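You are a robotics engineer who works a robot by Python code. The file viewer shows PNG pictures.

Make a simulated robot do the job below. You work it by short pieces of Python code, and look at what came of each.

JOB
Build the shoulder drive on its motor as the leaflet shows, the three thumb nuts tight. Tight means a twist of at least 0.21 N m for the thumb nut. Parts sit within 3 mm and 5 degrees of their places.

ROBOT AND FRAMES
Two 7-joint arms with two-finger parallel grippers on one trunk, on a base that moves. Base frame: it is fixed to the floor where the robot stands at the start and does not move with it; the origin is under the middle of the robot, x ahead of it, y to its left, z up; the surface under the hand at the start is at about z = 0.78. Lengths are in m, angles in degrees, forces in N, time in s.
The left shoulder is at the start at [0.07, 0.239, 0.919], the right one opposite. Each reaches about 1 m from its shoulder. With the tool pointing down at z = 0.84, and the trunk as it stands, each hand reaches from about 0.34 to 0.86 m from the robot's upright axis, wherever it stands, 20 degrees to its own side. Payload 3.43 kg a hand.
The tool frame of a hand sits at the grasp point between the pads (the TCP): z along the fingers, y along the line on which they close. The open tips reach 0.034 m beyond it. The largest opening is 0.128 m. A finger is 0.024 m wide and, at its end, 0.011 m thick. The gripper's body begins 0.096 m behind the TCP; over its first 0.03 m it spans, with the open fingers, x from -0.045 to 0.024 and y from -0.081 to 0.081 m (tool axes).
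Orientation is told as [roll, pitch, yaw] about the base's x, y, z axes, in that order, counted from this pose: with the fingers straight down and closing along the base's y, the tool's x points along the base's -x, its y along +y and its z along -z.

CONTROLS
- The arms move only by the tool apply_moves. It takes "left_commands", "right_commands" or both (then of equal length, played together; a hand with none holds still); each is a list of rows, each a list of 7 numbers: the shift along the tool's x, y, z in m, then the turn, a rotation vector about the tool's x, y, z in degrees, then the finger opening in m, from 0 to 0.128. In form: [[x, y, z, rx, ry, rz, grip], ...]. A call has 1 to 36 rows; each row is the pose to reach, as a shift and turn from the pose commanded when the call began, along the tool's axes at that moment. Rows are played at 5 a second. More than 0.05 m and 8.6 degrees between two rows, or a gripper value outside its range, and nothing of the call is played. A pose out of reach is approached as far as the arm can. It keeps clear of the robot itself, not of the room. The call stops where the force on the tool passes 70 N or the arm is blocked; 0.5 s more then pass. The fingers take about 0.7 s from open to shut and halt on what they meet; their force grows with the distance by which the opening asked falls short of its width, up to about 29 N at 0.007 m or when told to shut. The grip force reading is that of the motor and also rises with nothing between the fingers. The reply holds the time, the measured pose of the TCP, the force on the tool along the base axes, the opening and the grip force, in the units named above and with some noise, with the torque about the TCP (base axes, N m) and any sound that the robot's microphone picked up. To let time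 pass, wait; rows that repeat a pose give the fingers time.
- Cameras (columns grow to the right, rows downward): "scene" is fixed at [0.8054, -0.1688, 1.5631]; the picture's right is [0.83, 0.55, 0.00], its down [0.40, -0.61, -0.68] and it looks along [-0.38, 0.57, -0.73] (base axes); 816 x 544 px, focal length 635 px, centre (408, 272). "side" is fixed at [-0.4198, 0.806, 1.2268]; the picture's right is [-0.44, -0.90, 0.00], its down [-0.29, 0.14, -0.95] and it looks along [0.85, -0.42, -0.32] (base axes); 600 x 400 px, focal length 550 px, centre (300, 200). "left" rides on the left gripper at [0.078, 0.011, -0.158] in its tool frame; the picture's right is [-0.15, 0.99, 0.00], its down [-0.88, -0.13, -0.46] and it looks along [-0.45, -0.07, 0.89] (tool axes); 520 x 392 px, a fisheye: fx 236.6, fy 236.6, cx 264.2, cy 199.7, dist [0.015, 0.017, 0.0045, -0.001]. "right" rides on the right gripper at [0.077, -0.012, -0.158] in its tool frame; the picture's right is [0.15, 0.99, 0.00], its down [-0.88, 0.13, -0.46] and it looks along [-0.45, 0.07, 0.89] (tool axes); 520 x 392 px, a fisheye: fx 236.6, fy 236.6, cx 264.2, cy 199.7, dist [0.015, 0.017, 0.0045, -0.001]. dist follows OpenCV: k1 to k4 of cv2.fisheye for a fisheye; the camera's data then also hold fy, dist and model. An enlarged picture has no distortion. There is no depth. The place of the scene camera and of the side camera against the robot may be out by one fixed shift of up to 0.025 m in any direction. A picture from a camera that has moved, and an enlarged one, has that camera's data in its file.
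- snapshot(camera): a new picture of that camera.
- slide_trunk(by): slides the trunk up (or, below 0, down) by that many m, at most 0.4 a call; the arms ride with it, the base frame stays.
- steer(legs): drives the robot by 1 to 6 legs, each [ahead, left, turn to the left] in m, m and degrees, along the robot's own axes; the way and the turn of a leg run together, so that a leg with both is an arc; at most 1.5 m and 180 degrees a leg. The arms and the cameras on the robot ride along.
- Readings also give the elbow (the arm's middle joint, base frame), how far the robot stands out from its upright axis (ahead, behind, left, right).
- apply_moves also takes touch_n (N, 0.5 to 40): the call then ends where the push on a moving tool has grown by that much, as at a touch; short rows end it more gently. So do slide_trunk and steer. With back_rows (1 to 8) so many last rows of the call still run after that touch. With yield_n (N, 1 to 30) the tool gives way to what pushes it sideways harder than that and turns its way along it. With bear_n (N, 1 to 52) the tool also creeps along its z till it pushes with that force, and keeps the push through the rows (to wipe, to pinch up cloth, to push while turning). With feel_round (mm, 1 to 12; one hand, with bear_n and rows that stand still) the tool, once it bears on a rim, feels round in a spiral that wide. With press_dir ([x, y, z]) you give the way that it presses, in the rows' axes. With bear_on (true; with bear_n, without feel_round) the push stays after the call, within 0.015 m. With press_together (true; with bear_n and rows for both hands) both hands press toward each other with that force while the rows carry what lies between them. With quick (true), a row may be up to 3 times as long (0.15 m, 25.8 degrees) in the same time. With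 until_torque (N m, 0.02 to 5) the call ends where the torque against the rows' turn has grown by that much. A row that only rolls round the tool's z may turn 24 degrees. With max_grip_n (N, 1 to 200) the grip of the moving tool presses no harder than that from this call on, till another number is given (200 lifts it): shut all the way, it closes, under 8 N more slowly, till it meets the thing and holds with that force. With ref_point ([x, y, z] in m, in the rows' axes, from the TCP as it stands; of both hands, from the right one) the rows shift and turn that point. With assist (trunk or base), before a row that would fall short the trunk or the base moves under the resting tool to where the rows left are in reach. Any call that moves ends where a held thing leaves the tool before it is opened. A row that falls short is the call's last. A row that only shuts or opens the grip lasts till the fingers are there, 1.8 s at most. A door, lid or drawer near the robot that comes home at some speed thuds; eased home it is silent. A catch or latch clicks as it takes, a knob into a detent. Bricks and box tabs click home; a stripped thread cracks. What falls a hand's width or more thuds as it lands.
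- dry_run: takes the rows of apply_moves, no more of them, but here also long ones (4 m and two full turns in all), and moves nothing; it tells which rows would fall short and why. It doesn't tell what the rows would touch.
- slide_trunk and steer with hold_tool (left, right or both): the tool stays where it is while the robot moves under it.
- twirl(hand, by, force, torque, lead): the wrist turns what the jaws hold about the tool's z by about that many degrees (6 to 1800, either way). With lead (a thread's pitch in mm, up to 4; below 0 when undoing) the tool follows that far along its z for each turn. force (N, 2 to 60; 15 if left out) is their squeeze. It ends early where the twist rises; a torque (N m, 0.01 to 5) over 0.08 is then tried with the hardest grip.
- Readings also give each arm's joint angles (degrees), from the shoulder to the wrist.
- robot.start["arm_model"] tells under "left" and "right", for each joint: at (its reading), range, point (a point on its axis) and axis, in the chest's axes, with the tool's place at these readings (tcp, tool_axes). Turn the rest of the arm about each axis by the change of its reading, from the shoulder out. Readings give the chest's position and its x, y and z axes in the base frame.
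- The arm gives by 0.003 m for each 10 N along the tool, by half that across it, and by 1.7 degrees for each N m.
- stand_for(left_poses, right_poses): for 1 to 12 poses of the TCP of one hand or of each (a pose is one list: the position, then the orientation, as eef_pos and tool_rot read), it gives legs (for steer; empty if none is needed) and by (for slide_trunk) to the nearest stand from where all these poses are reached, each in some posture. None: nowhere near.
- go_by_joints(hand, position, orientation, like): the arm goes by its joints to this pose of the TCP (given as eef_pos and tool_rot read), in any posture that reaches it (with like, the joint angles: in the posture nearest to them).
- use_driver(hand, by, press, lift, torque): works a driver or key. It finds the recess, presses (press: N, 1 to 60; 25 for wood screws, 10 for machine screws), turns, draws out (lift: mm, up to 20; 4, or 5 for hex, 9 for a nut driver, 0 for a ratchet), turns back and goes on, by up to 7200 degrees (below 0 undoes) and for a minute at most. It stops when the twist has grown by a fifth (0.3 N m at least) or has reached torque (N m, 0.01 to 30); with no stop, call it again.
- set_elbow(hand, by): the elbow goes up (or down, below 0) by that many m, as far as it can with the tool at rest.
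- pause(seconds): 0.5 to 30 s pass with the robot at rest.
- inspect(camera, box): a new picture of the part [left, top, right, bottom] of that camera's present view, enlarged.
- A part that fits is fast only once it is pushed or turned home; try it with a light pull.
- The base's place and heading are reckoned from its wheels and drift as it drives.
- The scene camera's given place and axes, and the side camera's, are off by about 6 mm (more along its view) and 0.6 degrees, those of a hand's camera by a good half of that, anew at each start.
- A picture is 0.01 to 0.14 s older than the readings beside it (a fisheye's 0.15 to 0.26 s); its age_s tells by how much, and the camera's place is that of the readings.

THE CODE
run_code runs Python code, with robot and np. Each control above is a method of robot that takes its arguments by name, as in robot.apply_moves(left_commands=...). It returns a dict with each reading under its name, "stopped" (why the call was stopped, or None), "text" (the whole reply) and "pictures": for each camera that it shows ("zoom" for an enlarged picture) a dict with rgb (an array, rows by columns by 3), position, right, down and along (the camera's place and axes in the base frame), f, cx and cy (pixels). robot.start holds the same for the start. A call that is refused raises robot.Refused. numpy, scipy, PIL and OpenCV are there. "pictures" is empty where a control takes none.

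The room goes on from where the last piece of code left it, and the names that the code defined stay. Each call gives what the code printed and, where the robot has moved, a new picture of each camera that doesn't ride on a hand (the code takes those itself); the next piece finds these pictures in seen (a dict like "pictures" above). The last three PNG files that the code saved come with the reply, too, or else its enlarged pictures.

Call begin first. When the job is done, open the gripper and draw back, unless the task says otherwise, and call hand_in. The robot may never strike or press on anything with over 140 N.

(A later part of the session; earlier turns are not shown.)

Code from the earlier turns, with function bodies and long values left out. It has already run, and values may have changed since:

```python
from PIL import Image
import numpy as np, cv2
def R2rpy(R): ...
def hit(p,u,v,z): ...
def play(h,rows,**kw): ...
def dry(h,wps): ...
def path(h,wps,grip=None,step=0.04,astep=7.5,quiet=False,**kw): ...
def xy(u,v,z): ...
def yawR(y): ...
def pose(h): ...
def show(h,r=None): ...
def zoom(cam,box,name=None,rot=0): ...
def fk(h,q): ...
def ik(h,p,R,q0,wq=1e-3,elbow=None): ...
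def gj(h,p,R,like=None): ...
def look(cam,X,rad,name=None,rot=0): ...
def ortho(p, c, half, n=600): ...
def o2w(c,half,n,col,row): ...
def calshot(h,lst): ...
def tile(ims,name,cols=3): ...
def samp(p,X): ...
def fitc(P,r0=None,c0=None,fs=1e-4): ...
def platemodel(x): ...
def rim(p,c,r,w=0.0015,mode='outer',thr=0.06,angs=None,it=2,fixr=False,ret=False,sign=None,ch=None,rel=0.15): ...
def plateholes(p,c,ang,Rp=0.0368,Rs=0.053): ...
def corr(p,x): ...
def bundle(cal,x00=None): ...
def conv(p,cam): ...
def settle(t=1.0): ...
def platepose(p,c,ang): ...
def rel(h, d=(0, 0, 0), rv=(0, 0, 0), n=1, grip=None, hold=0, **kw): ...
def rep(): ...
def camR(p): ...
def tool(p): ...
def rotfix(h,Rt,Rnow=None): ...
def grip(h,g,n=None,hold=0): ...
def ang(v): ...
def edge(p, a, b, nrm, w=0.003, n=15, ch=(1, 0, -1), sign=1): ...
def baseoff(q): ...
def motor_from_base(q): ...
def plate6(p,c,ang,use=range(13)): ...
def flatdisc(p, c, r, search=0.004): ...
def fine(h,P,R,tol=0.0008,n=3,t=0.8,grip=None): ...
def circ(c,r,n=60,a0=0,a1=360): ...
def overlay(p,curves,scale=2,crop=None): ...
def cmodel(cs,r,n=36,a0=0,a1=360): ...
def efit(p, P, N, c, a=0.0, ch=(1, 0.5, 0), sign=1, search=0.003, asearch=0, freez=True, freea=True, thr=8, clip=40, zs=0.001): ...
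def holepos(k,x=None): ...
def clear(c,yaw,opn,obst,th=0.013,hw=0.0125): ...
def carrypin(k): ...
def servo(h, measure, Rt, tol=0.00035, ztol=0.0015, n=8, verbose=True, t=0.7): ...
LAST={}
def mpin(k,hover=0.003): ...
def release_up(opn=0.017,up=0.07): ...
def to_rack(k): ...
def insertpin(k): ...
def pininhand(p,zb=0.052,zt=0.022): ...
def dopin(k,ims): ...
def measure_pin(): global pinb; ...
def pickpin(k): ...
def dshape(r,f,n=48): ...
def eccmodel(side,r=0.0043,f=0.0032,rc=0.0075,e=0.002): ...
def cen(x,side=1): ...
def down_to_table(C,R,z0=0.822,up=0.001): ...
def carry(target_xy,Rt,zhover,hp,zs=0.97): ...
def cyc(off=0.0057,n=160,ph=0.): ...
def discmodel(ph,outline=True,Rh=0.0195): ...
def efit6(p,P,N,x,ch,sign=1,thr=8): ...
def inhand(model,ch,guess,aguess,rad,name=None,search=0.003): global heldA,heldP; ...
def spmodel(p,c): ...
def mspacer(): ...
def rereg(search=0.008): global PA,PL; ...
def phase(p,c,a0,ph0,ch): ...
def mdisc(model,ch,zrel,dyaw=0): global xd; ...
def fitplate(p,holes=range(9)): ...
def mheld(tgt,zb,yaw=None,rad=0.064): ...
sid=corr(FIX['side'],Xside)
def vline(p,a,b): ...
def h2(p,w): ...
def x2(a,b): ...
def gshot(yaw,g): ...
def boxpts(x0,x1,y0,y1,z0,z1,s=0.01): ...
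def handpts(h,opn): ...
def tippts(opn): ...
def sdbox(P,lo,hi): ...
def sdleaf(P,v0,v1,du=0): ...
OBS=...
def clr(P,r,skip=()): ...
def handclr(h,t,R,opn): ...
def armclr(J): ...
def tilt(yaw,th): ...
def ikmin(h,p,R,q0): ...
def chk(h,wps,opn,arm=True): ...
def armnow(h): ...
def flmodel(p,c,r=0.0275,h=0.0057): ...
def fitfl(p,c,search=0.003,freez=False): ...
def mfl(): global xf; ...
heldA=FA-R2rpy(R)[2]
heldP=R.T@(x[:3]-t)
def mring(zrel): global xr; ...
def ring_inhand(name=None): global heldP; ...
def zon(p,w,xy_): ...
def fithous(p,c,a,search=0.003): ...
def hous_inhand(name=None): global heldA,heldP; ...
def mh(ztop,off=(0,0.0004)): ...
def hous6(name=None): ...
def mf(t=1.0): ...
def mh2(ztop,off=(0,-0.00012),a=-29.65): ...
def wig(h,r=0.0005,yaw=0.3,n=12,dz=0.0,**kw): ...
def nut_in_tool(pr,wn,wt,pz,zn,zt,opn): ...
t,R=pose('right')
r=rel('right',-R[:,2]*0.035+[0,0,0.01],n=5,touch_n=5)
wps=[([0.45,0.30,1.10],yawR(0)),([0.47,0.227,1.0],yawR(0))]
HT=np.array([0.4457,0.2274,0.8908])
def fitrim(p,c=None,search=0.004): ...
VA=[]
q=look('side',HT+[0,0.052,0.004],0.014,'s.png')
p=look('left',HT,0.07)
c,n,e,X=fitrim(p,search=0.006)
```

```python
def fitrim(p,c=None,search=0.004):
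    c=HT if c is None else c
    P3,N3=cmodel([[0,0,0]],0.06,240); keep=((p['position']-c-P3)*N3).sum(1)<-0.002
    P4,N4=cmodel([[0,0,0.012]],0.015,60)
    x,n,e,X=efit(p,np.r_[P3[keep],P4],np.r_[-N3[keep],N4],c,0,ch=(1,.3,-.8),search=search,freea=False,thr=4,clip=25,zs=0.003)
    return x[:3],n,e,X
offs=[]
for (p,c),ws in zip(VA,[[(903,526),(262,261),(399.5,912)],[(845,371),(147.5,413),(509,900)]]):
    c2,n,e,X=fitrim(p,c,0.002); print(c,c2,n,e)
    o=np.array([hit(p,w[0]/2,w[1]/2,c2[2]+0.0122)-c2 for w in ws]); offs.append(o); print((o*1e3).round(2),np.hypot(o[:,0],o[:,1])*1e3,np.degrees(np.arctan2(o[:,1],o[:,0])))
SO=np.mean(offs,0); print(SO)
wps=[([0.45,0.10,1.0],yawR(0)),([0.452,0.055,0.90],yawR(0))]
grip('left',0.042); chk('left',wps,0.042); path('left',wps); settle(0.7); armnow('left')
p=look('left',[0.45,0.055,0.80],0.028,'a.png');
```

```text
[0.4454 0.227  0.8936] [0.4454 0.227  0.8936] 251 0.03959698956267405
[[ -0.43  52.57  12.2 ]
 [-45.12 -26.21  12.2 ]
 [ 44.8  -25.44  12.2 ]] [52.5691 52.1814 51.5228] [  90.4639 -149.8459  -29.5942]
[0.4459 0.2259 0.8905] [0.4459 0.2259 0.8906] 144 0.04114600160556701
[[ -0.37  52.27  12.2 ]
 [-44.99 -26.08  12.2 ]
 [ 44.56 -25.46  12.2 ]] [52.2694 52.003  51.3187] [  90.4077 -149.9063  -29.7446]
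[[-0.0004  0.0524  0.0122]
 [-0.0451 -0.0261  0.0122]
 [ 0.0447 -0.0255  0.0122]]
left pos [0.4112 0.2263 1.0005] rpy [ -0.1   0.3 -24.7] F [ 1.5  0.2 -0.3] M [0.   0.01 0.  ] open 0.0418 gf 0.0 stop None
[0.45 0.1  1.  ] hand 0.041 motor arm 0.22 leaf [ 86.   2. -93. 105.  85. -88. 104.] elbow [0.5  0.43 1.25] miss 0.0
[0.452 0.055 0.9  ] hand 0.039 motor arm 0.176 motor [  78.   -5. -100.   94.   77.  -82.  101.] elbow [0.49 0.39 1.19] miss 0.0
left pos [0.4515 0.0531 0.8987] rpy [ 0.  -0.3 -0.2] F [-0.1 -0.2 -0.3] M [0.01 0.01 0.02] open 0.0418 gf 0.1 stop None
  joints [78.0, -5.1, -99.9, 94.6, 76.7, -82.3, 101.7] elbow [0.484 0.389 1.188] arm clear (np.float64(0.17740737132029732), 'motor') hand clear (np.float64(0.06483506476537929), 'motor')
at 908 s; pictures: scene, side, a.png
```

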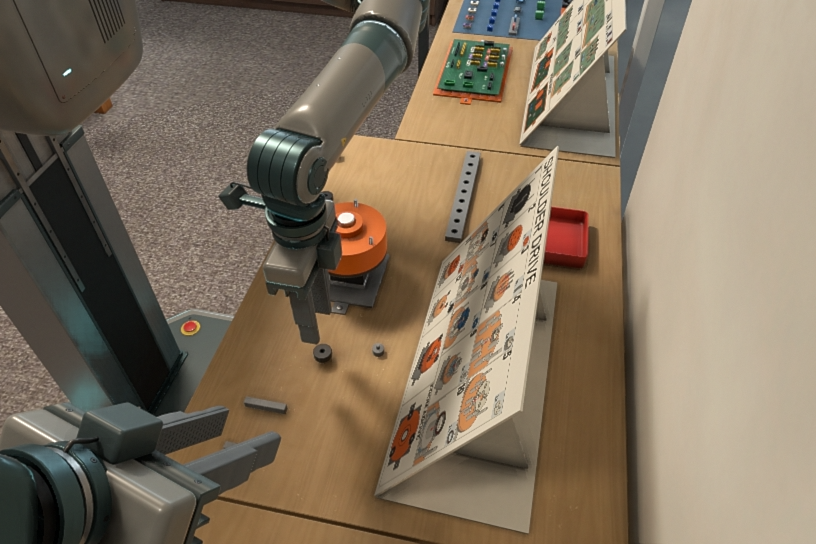

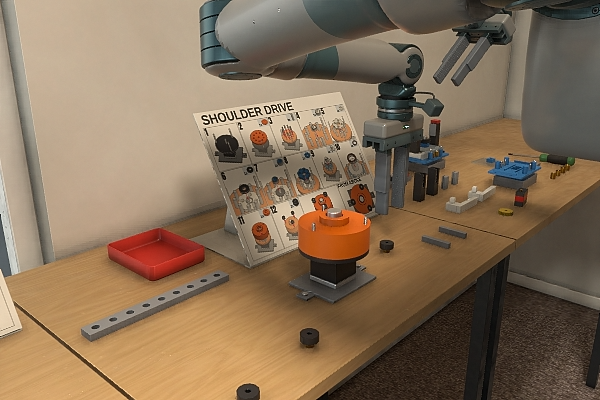

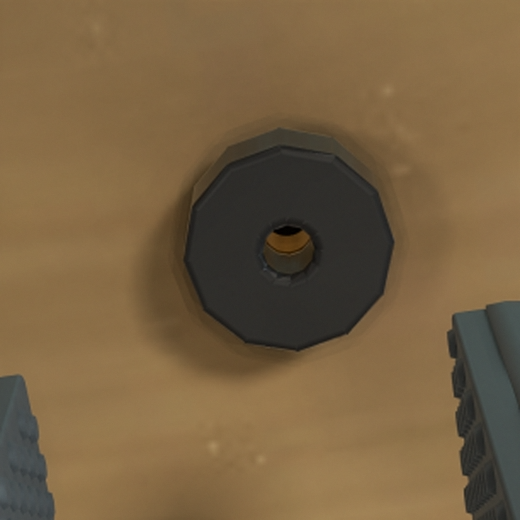

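```python
cs=[(280,146),(333,153),(376,189),(394,242),(384,295),(349,335),(298,351),(245,341),(203,308),(185,258),(194,207),(230,165)]
NZ=0.781+0.0197
Q=np.array([hit(p,*w,NZ) for w in cs]); c=Q.mean(0); d=Q-c; print(c,np.hypot(d[:,0],d[:,1]).round(5),np.degrees(np.arctan2(d[:,1],d[:,0]))%30)
print('bottom corner z',[NZ-zon(p,w,Q[i][:2]) for i,w in [(0,(279,128)),(1,(331,137))]])
RN=0.0138; KH=0.011
def nutmodel(p,c,a):
    # a: angle of a flat's normal
    P=[];N=[];ap=RN*np.cos(np.pi/12)
    for k in range(12):
        th=np.radians(30*k); n=np.array([np.cos(th),np.sin(th),0]); tt=np.array([-n[1],n[0],0])
        nw=np.array([np.cos(th+np.radians(a)),np.sin(th+np.radians(a)),0]); v=(p['position']-c-ap*nw)@nw
        for s in np.linspace(-0.0028,0.0028,8):
            P.append(ap*n+s*tt+[0,0,0 if v<0 else -KH]); N.append(n)
    return np.array(P),np.array(N)
def fitnut(p,c,a=None,search=0.004,zs=0.001):
    best=None
    for a0 in ([0,10,20] if a is None else [a]):
        P,N=nutmodel(p,c,a0); 
        try: x,n,e,X=efit(p,P,N,c,a0,ch=(1,.7,.2),search=search,asearch=5,thr=4,clip=30,zs=zs)
        except Exception as ex: continue
        if best is None or n>best[1]: best=(x,n,e,X)
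    x=best[0]; P,N=nutmodel(p,x[:3],x[3]); return efit(p,P,N,np.r_[x[:3]],x[3],ch=(1,.7,.2),search=0,thr=4,clip=30,zs=zs)
x,n,e,X=fitnut(p,c); print(x,n,e)
Image.fromarray(overlay(p,[X,circ(x[:3],0.0033,20)],2)).save('a.png')
```

```text
[0.4484 0.0587 0.8007] [0.0137 0.0139 0.0137 0.0137 0.0139 0.0141 0.0138 0.0137 0.0138 0.0137 0.0136 0.0136] [26.7684 28.0852 27.4643 26.0523 25.7074 26.2756 26.6884 26.2306 25.8249 25.5522 26.3559 25.7595]
bottom corner z [np.float64(0.009816315865867842), np.float64(0.008551098592073147)]
[ 0.4494  0.0586  0.7983 11.8404] 82 0.04081821087934108
at 908 s; pictures: a.png
```

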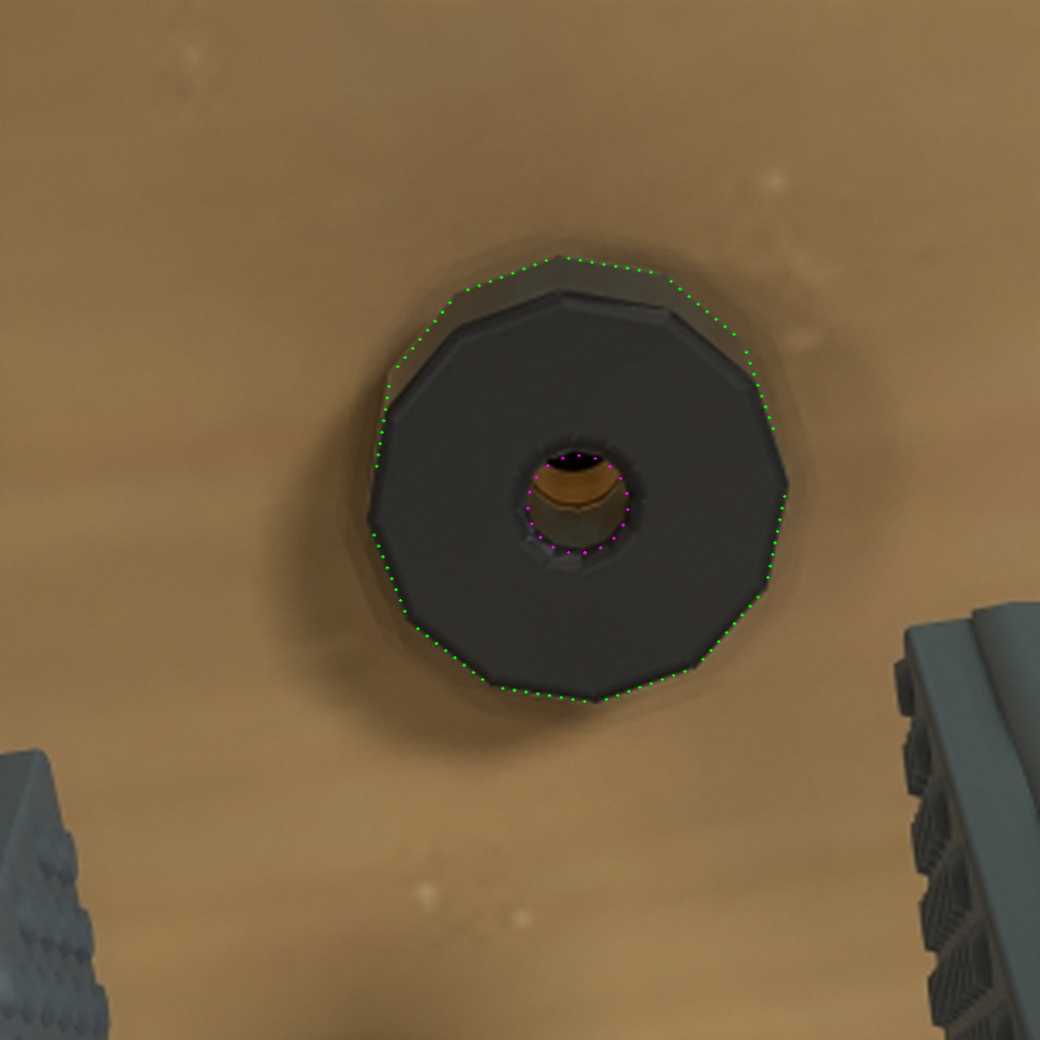

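```python
RN=0.01398
def nutmodel(p,c,a):
    P=[];N=[];ap=RN*np.cos(np.pi/12)
    for k in range(12):
        th=np.radians(30*k); n=np.array([np.cos(th),np.sin(th),0]); tt=np.array([-n[1],n[0],0])
        nw=np.array([np.cos(th+np.radians(a)),np.sin(th+np.radians(a)),0]); v=(p['position']-c-ap*nw)@nw
        for s in np.linspace(-0.0028,0.0028,8):
            P.append(ap*n+s*tt+[0,0,-0.0006 if v<0 else -0.0104]); N.append(n)
    return np.array(P),np.array(N)
NS={}
def mnut(ztcp):
    def f():
        p=look('left',NS['c'],0.028); x,n,e,X=fitnut(p,np.r_[NS['c'][:2],NZ],NS['a'],search=0.004,zs=0.0005); t,R=tool(p)
        assert n>30,n
        NS.update(c=np.r_[x[:2],NZ],a=x[3]); LAST.update(p=p,x=x,X=X,n=n)
        tip=t+R@[0,0,0.030]; dy=(x[3]-R2rpy(R)[2]+15)%30-15
        return np.r_[x[:2]-tip[:2],ztcp-t[2]],R,dy
    return f
x,n,e,X=fitnut(p,c,zs=0.0005); print(x,n,e); NS.update(c=np.r_[x[:2],NZ],a=x[3])
Rn=yawR(x[3]); 
path('left',[([x[0],x[1],0.845],Rn)],step=0.015); settle(0.6)
print(servo('left',mnut(0.843),Rn,tol=0.001,n=4))
r=rel('left',[0,0,0.8255-pose('left')[0][2]],n=5,touch_n=4); print(r['stopped']); settle(0.6)
print(servo('left',mnut(0.8252),Rn,tol=0.0003,ztol=0.0007,n=7)); show('left'); print(LAST['x'],LAST['n'])
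Image.fromarray(overlay(LAST['p'],[LAST['X']],1)).save('a.png'); look('side',[0.45,0.058,0.80],0.04,'s.png');
```

```text
[ 0.4496  0.0585  0.7977 11.9225] 85 0.03851560042643315
left pos [0.449  0.0583 0.8462] rpy [-0.2 -0.1 11.8] F [-1.3  0.5 -0.1] M [ 0.   -0.02  0.  ] open 0.0418 gf 0.1 stop None
  err [ 2.3  -1.33 -3.07] -0.08 [-0.1  0.  11.8]
  err [ 0.16 -0.51  1.05] -0.07 [ 0.   0.  11.7]
(True, array([ 0.0002, -0.0005,  0.0011]))
None
  err [ 0.99 -0.23 -2.17] 0.01 [-0.   0.  11.8]
  err [ 0.26 -0.29  1.22] -0.09 [-0.   0.  11.7]
  err [-0.3  -0.39  0.48] 0.08 [-0.2 -0.1 11.8]
  err [ 0.23 -0.14 -0.58] 0.09 [-0.1  0.  11.7]
(True, array([ 0.0002, -0.0001, -0.0006]))
left pos [0.45   0.0582 0.8269] rpy [ 0.   0.  11.9] F [-0.3  0.  -0.4] M [ 0.01 -0.    0.02] open 0.0418 gf 0.0 stop None
[ 0.4504  0.0583  0.798  11.8356] 89
at 917 s; pictures: scene, side, a.png, s.png
```

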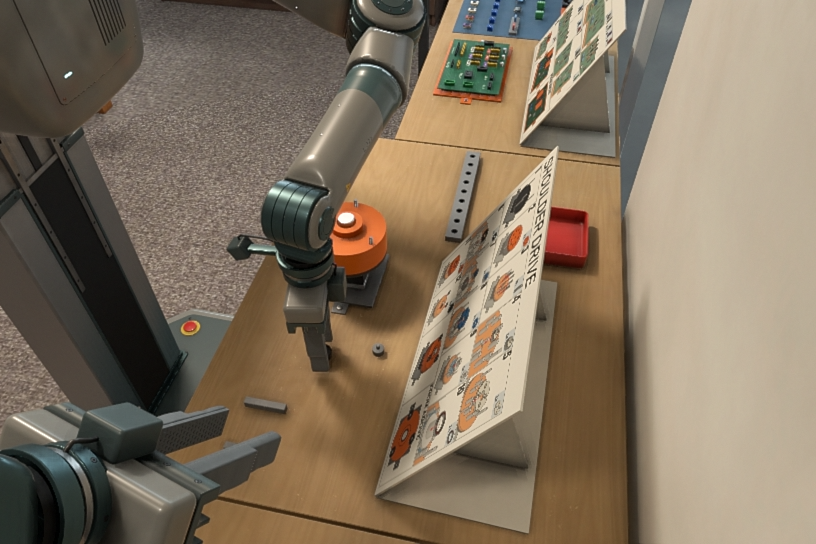

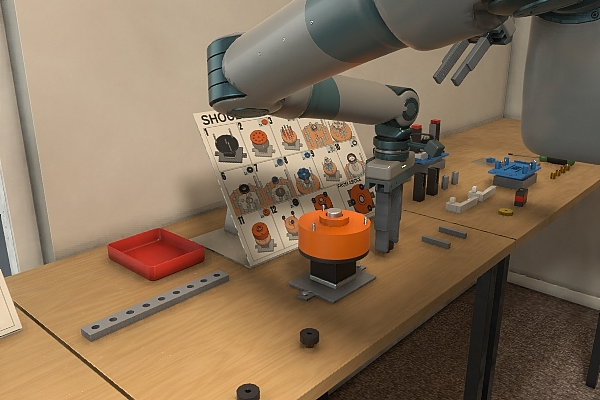

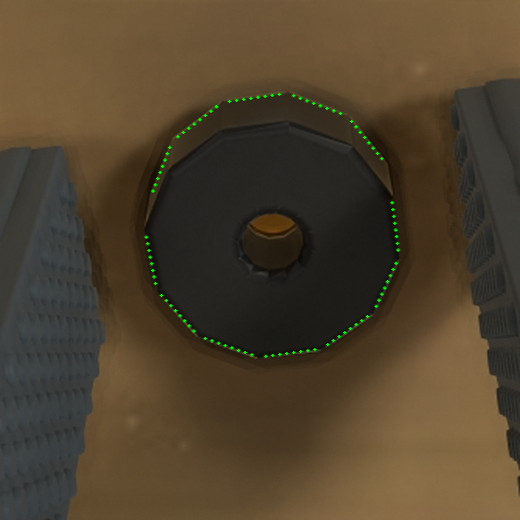

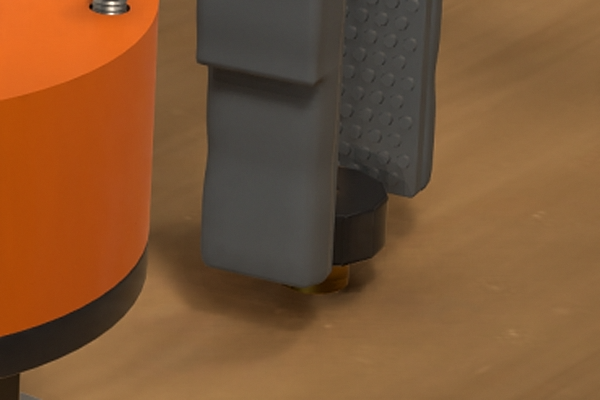

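```python
RN=0.01378; NZ=0.8005
print(servo('left',mnut(0.8252),Rn,tol=0.0003,ztol=0.0008,n=7)); show('left'); print(LAST['x'],LAST['n'])
grip('left',0.0,6,hold=2); grip('left',0.0,18,hold=1); settle(0.5)
def nut_inhand(z0=0.0250,zs=0.0005,name=None):
    global heldP,heldA
    t,R=pose('left'); p=look('left',t+R@[0,0,z0+0.003],0.024); t,R=tool(p)
    x,n,e,X=fitnut(p,t+R@[0,0,z0],R2rpy(R)[2],search=0.002,zs=zs); heldP=R.T@(x[:3]-t); heldA=(x[3]-R2rpy(R)[2]+15)%30-15
    print('nut in hand',(heldP*1e3).round(2),round(heldA,1),n,round(e,3),'tool',t.round(4),R2rpy(R).round(2)); LAST.update(p=p,x=x,X=X)
    if name: Image.fromarray(overlay(p,[X],1)).save(name)
nut_inhand()
r=rel('left',[0,0,0.02],n=4); settle(0.5); nut_inhand(name='a.png'); look('side',[0.45,0.058,0.82],0.04,'s.png');
```

```text
err [-0.83 -0.15 -0.58] 0.1 [-0.1  0.  11.7]
  err [-0.39  0.82  1.06] -0.03 [-0.  -0.1 11.7]
  err [ 0.07 -0.11  0.94] -0.12 [ 0.  -0.  11.8]
  err [-0.58 -0.24 -1.47] 0.01 [-0.1 -0.1 11.8]
  err [ 0.76  0.07 -0.69] 0.0 [ 0.   0.  11.7]
  err [-0.02  0.05 -0.48] 0.04 [-0.  -0.  11.7]
(True, array([-0.    ,  0.    , -0.0005]))
left pos [0.4484 0.0577 0.8234] rpy [ 0.   0.  11.9] F [-0.5 -0.8 -0.6] M [ 0.    0.03 -0.02] open 0.0418 gf 0.0 stop None
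[ 0.4506  0.0583  0.8025 11.7859] 85
left pos [0.4487 0.0575 0.8233] rpy [ 0.2  0.2 11.7] F [ 0.4 -0.8  0. ] M [-0.01  0.01  0.03] open 0.0273 gf 4.4 stop None
left pos [0.4484 0.0577 0.8233] rpy [-0.2  0.2 11.8] F [ 0.7 -0.4  0.1] M [-0.01 -0.02 -0.01] open 0.0267 gf 16.6 stop None
nut in hand [ 0.29 -0.03 23.08] 0.3 79 0.039 tool [0.4504 0.0582 0.8249] [-0.32  0.15 11.78]
nut in hand [ 0.58  0.03 22.34] 0.2 88 0.038 tool [0.4506 0.0582 0.8456] [-0.26  0.15 11.81]
at 928 s; pictures: scene, side, a.png, s.png
```

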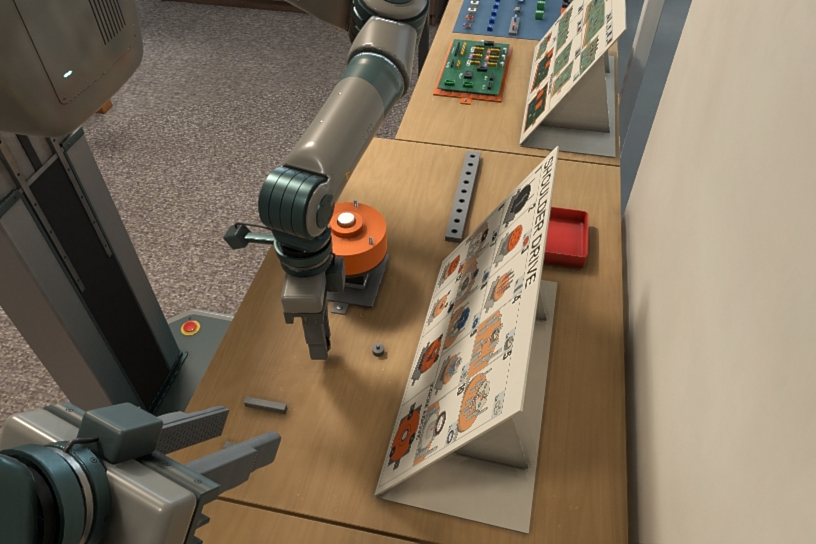

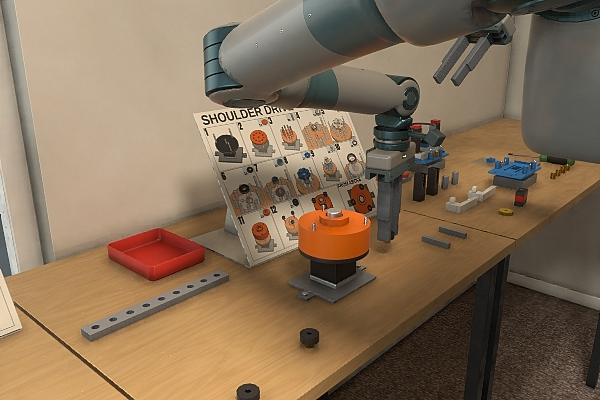

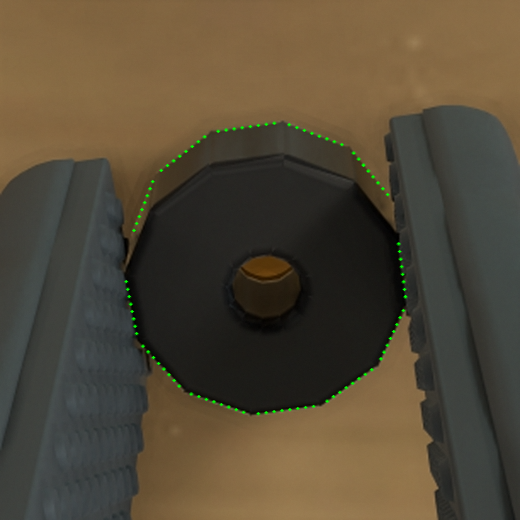

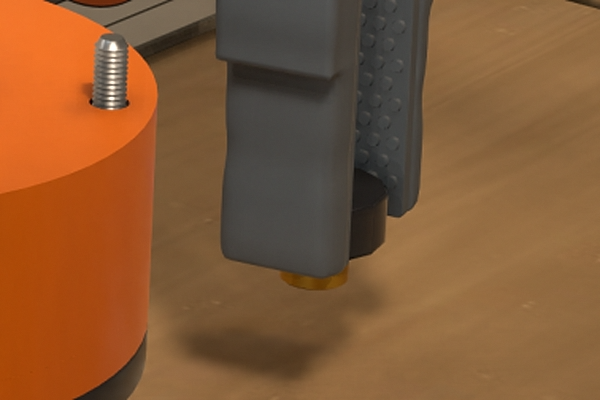

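```python
Pv=np.array([0.44,0.10,0.96]); sp=np.array(sid['position']); az=np.degrees(np.arctan2(Pv[1]-sp[1],Pv[0]-sp[0])); print(az)
path('left',[([0.45,0.058,0.96],Rn),(Pv,yawR(az+90))]); settle(0.6); armnow('left')
t,R=pose('left'); qa=look('side',t+R@[0,0,0.03],0.022,'a.png')
path('left',[(Pv,yawR(az))]); settle(0.6); armnow('left')
t,R=pose('left'); qb=look('side',t+R@[0,0,0.03],0.022,'b.png')
for q in (qa,qb): print(q['f']/np.linalg.norm(sp-t),np.degrees(np.arcsin((sp[2]-t[2]+0.03)/np.linalg.norm(sp-t))))
nut_inhand()
```

```text
-55.82209451554748
left pos [0.4398 0.1004 0.9605] rpy [ 0.1 -0.1 34.2] F [-0.5 -0.4  0.3] M [-0.01 -0.02 -0.02] open 0.0267 gf 16.0 stop None
  joints [81.4, 1.2, -94.4, 105.9, 80.2, -88.0, 139.7] elbow [0.498 0.434 1.217] arm clear (np.float64(0.2078701046932549), 'leaf') hand clear (np.float64(0.029116985270156936), 'motor')
left pos [0.4402 0.099  0.9591] rpy [ -0.1   0.2 -55.6] F [-0.2 -0.7 -0.3] M [-0.03 -0.01  0.  ] open 0.0267 gf 16.1 stop None
  joints [84.5, 0.8, -97.9, 105.6, 82.4, -83.8, 50.2] elbow [0.497 0.431 1.241] arm clear (np.float64(0.21562653677829458), 'leaf') hand clear (np.float64(0.03405188858290109), 'motor')
8906.095815973107 16.739901975621795
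8906.095815973107 16.739901975621795
nut in hand [ 0.79  0.1  21.9 ] 0.1 82 0.031 tool [0.4398 0.0989 0.9596] [ -0.08   0.23 -55.54]
at 934 s; pictures: scene, side, a.png, b.png
```

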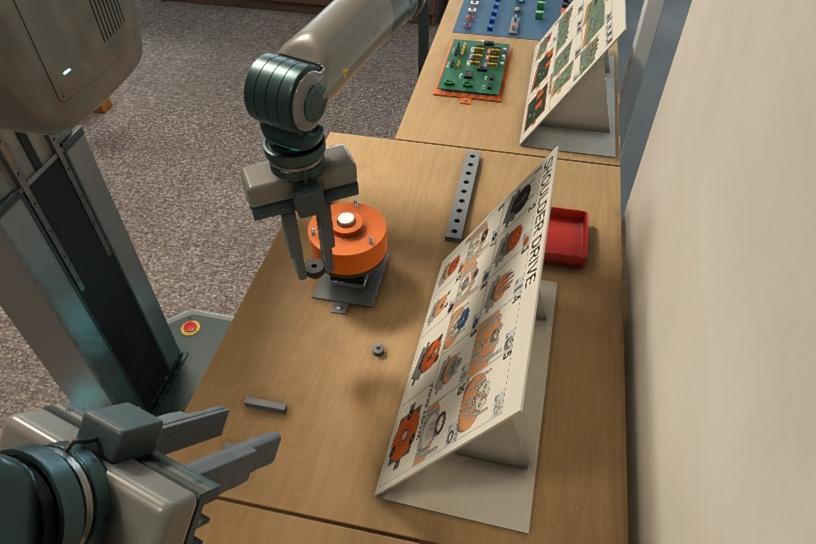

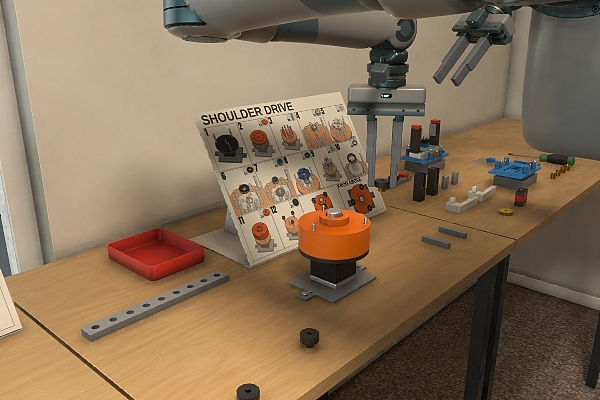

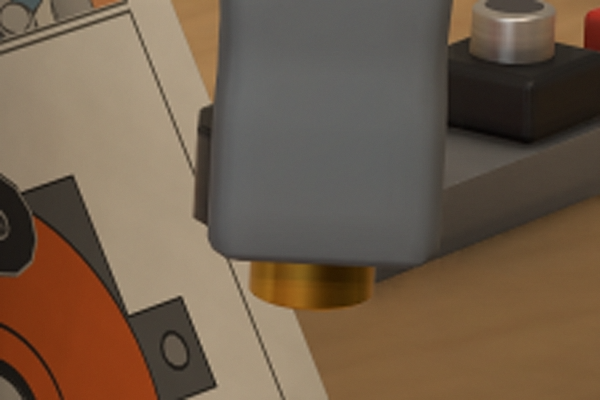

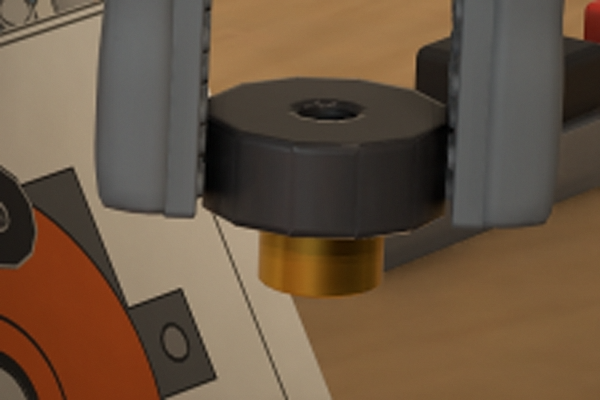

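```python
nut_inhand(z0=0.0239,zs=0.00002)
HS={'c':HT.copy()}
def mstud(k,zb,bias=(0,0,0)):
    # zb: height of the collar's bottom over the stud's tip
    def f():
        p=look('left',HS['c'],0.07); c,n,e,X=fitrim(p,HS['c'],0.004); t,R=tool(p); assert n>50,n
        B=t+R@(heldP+[0,0,0.020]+np.array(bias)); LAST.update(p=p,c=c,X=X,n=n,B=B,t=t,R=R)
        HS['c']=0.5*HS['c']+0.5*c; HS['c'][2]=0.8912
        return c+SO[k]+[0,0,zb]-B,R,None
    return f
k=1; Rs=yawR(34)
Pt=HT+SO[k]+[0,0,0.0439]
path('left',[([0.44,0.10,0.985],yawR(-10)),(Pt+[0,0,0.035],Rs),(Pt+[0,0,0.010],Rs)],step=0.03); settle(0.7); armnow('left')
print(servo('left',mstud(k,0.004),Rs,tol=0.0004,ztol=0.0012,n=7)); show('left'); print(LAST['c'],LAST['n'])
Image.fromarray(overlay(LAST['p'],[LAST['X']],1)).save('a.png')
qs=look('side',HT+SO[k]+[0,0,0.004],0.018,'s.png'); qc=look('scene',HT+SO[k]+[0,0,0.004],0.022,'c.png');
```

```text
nut in hand [ 0.12  0.08 23.9 ] -0.3 41 0.156 tool [0.4398 0.0989 0.9596] [ -0.08   0.23 -55.54]
left pos [0.3991 0.2015 0.9573] rpy [ 0.  -0.3 33.7] F [-0.2  0.1 -1.5] M [0.02 0.   0.03] open 0.0267 gf 16.0 stop None
  joints [81.4, 13.5, -96.3, 124.3, 78.1, -88.1, 145.7] elbow [0.488 0.526 1.212] arm clear (np.float64(0.21023255194786883), 'leaf2') hand clear (np.float64(-0.0016416788496449453), 'motor')
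  err [ 1.53 -1.47 -4.88] None [ 0.  -0.2 33.9]
  err [-0.28 -0.4   0.08] None [ 0.  -0.2 33.7]
  err [-0.18 -0.4  -0.38] None [ 0.  -0.3 33.7]
  err [ 0.01 -0.19 -0.54] None [ 0.  -0.3 33.7]
(True, array([ 0.    , -0.0002, -0.0005]))
left pos [0.4002 0.1992 0.9529] rpy [ 0.  -0.2 33.7] F [-0.  -0.3 -0.1] M [-0.01  0.    0.  ] open 0.0267 gf 16.1 stop None
[0.447  0.2265 0.8922] 65
at 942 s; pictures: scene, side, a.png, s.png, c.png
```

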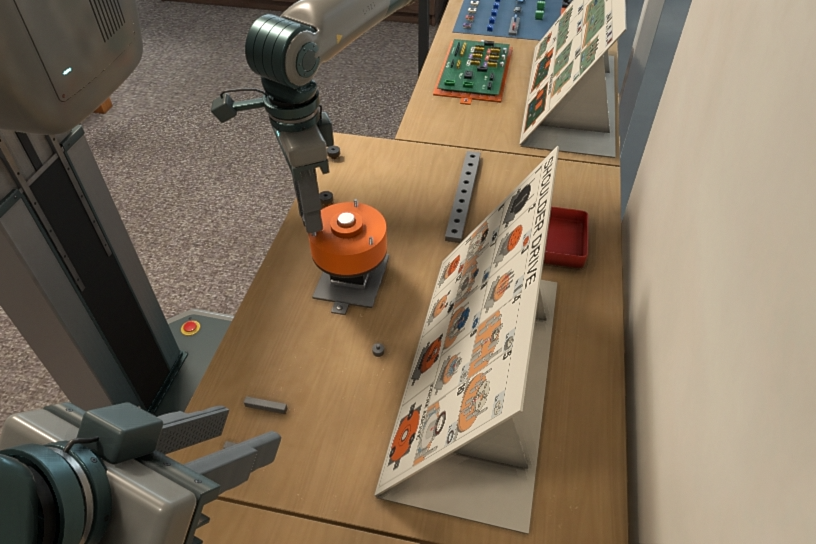

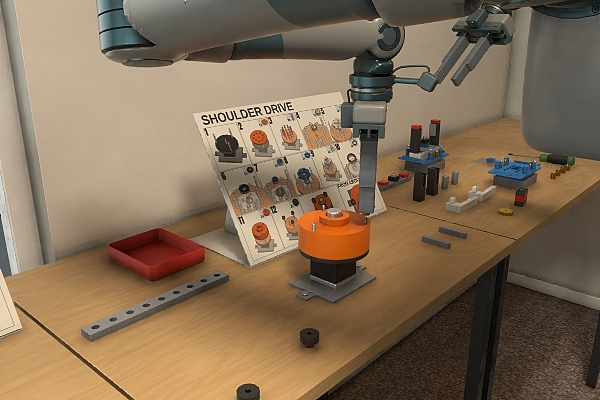

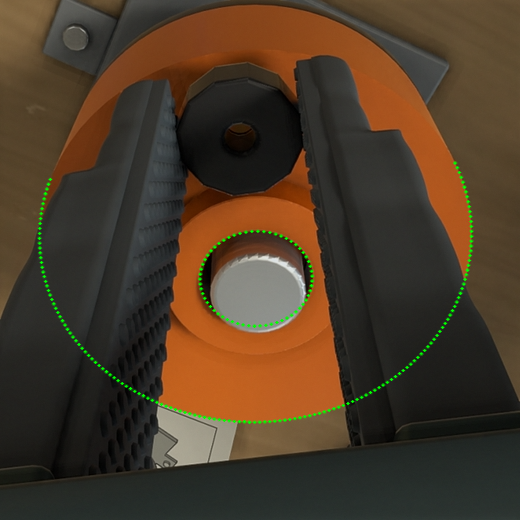

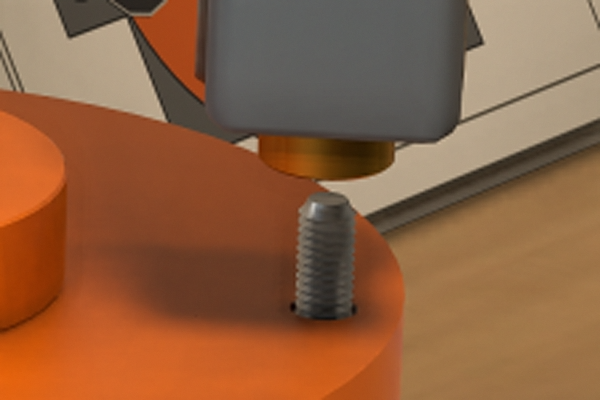

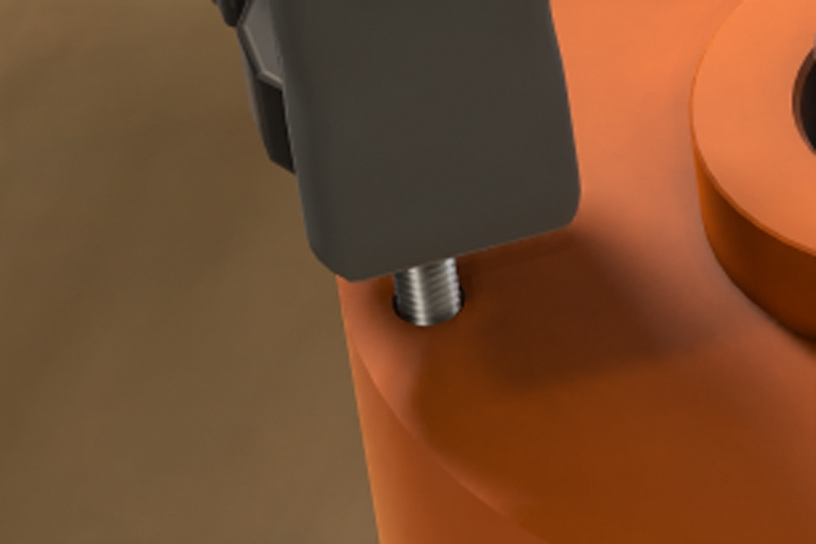

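```python
r=rel('left',[0,0,-0.010],n=10,touch_n=3); show('left'); mf(0.6)
d,R,_=mstud(k,0)(); print(d*1e3)
qs=look('side',HT+SO[k]+[0,0,0.004],0.018,'s.png'); nut_inhand(z0=0.0239,zs=0.00002,name='a.png')
```

```text
left pos [0.4004 0.1985 0.9439] rpy [ 0.  -0.3 33.7] F [-0.   1.   0.2] M [ 0.04  0.01 -0.02] open 0.0267 gf 15.9 stop None
  meanF [0.04 0.39 0.12] M [ 0.032 -0.002  0.01 ]
[-0.1802  0.4522  4.9963]
nut in hand [-0.16  0.03 23.9 ] 0.1 63 0.077 tool [0.4014 0.2002 0.9435] [ 0.03 -0.28 33.84]
at 944 s; pictures: scene, side, s.png, a.png
```

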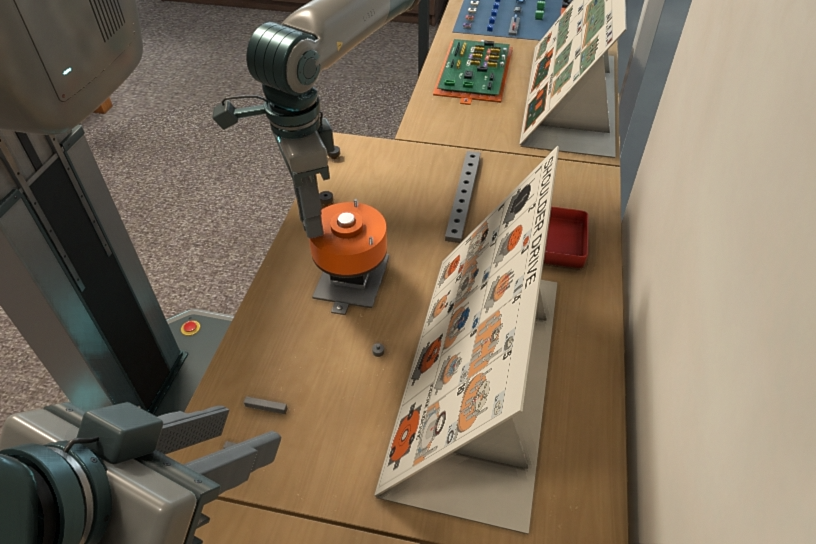

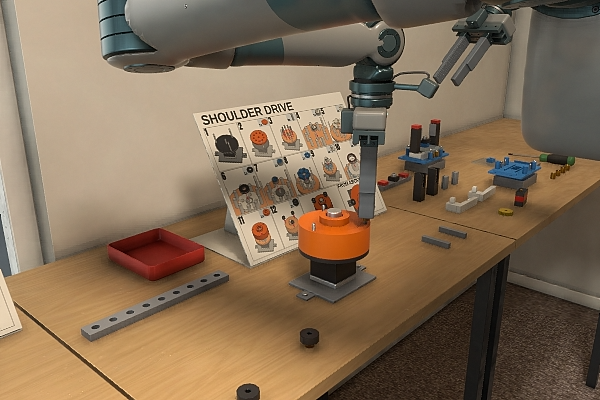

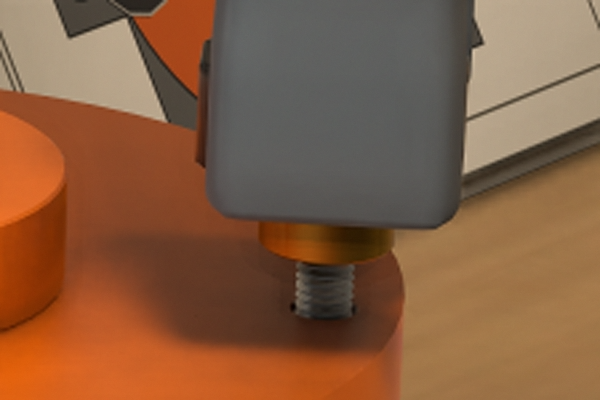

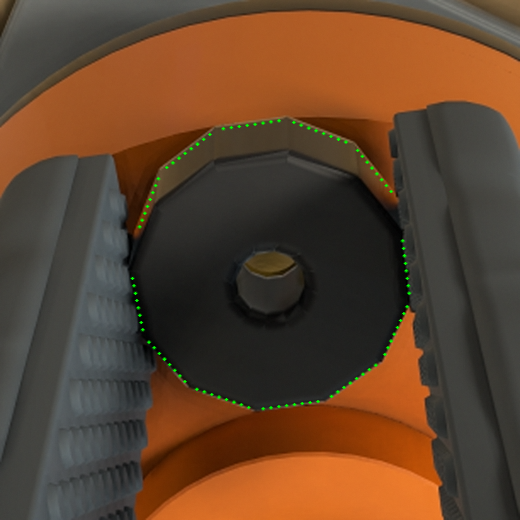

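```python
r=rel('left',[0,0.0002,-0.005],n=8,touch_n=3); show('left'); mf(0.6)
d,R,_=mstud(k,0)(); print(d*1e3)
qs=look('side',HT+SO[k]+[0,0,0.004],0.018,'s.png'); nut_inhand(z0=0.0239,zs=0.00002,name='a.png')
```

```text
left pos [0.4011 0.1988 0.9385] rpy [ 0.2 -0.2 33.9] F [-1.3 -1.2 -1.3] M [0.02 0.09 0.  ] open 0.0267 gf 15.6 stop stopped in row 5 (left hand): the force on the tool changed by as much as was asked; the commanded pose now lies on the row's line, as far along as the tool got
  meanF [-2.33 -0.56 -0.47] M [ 0.056  0.118 -0.03 ]
[-0.0246 -0.2237  7.606 ]
nut in hand [ 0.02  0.04 23.9 ] -0.0 65 0.051 tool [0.4018 0.1994 0.9401] [ 0.15 -0.04 33.77]
at 947 s; pictures: scene, side, s.png, a.png
```

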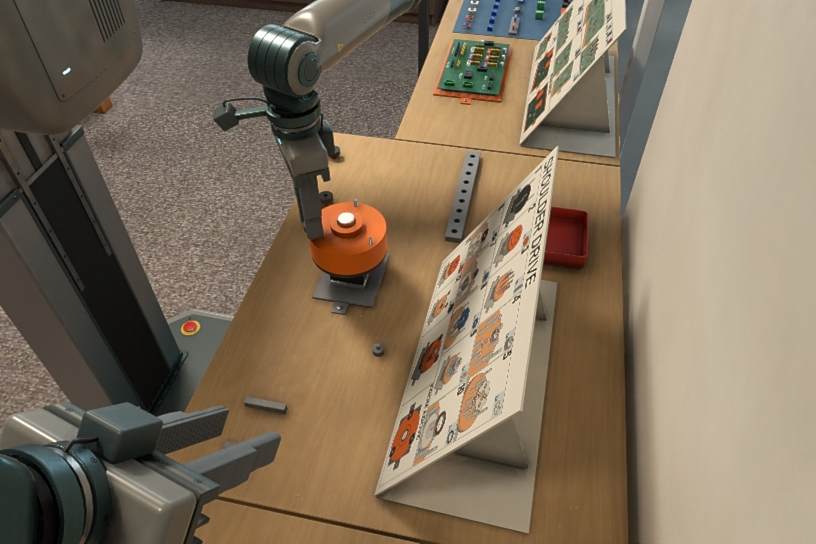

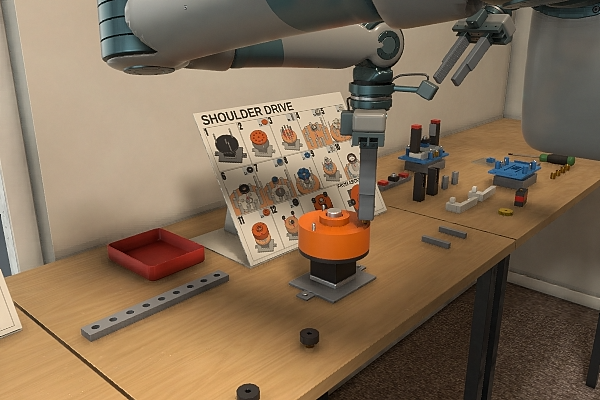

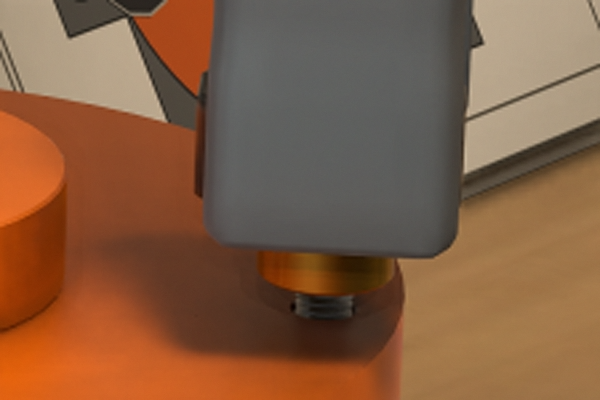

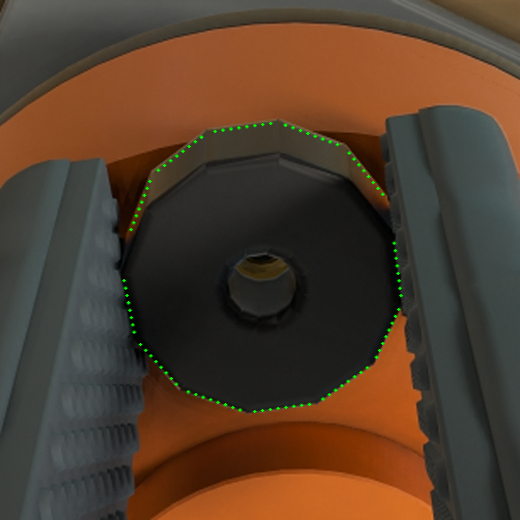

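```python
def gap(k,name=None):
    # collar's lower front edge in the side picture -> height over the housing
    q=look('side',HT+SO[k]+[0,0,0.004],0.018,name); return q
rel('left',[-0.0004,-0.0001,0],n=1); settle(0.5); mf(0.5)
r=rel('left',[0,0,0],n=8,bear_n=3); show('left'); mf(0.6)
d,R,_=mstud(k,0)(); print(d*1e3)
qs=gap(k,'s.png'); nut_inhand(z0=0.0239,zs=0.00002)
```

```text
meanF [-2.66 -0.38 -0.7 ] M [ 0.021  0.11  -0.02 ]
left pos [0.4011 0.1988 0.9384] rpy [ 0.2 -0.1 33.7] F [-2.1 -0.1  4.1] M [ 0.03  0.11 -0.06] open 0.0267 gf 16.4 stop None
  meanF [-2.88  0.68  4.68] M [ 0.033  0.084 -0.01 ]
[ 0.0861 -0.14    7.6248]
nut in hand [ 0.02  0.03 23.9 ] 0.2 62 0.044 tool [0.4018 0.1994 0.9401] [ 0.13 -0.07 33.73]
at 951 s; pictures: scene, side, s.png
```

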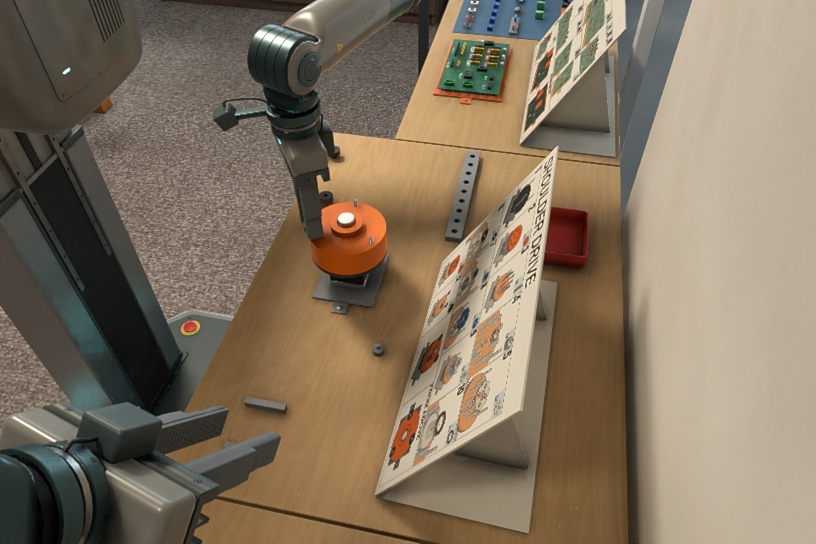

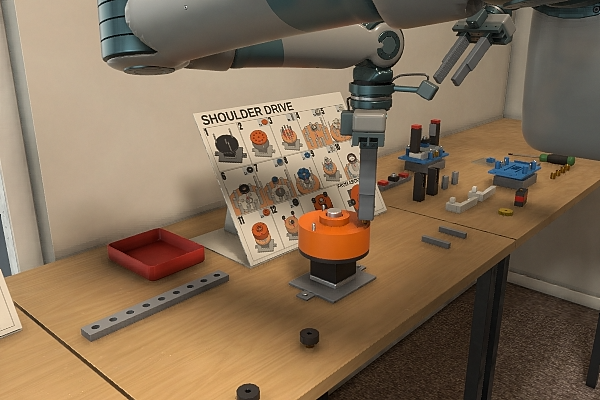

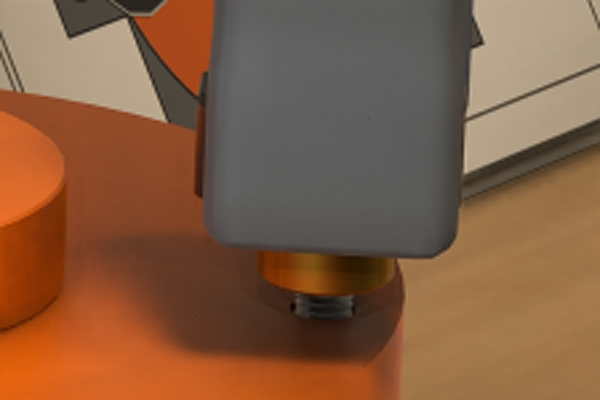

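```python
rows=[[0,0,0,0,0,7.5*(i+1),0.0] for i in range(12)]
r=play('left',rows,bear_n=3,until_torque=0.12); show('left'); mf(0.6); armnow('left')
qs=gap(k,'s.png'); nut_inhand(z0=0.0239,zs=0.00002,name='a.png')
```

```text
left pos [0.4008 0.2    0.9398] rpy [  0.3   0.3 -55.9] F [-0.8  4.   2. ] M [ 0.03 -0.01  0.08] open 0.0267 gf 16.0 stop None
  meanF [-1.38  3.46  2.5 ] M [0.092 0.072 0.   ]
  joints [85.5, 12.3, -103.9, 122.9, 78.1, -80.3, 56.7] elbow [0.494 0.519 1.242] arm clear (np.float64(0.20804498488753093), 'motor') hand clear (np.float64(-0.019585608963198053), 'motor')
nut in hand [ 0.21  0.02 23.9 ] -1.4 58 0.081 tool [0.3995 0.2    0.9389] [  0.09   0.43 -55.87]
at 954 s; pictures: scene, side, s.png, a.png
```

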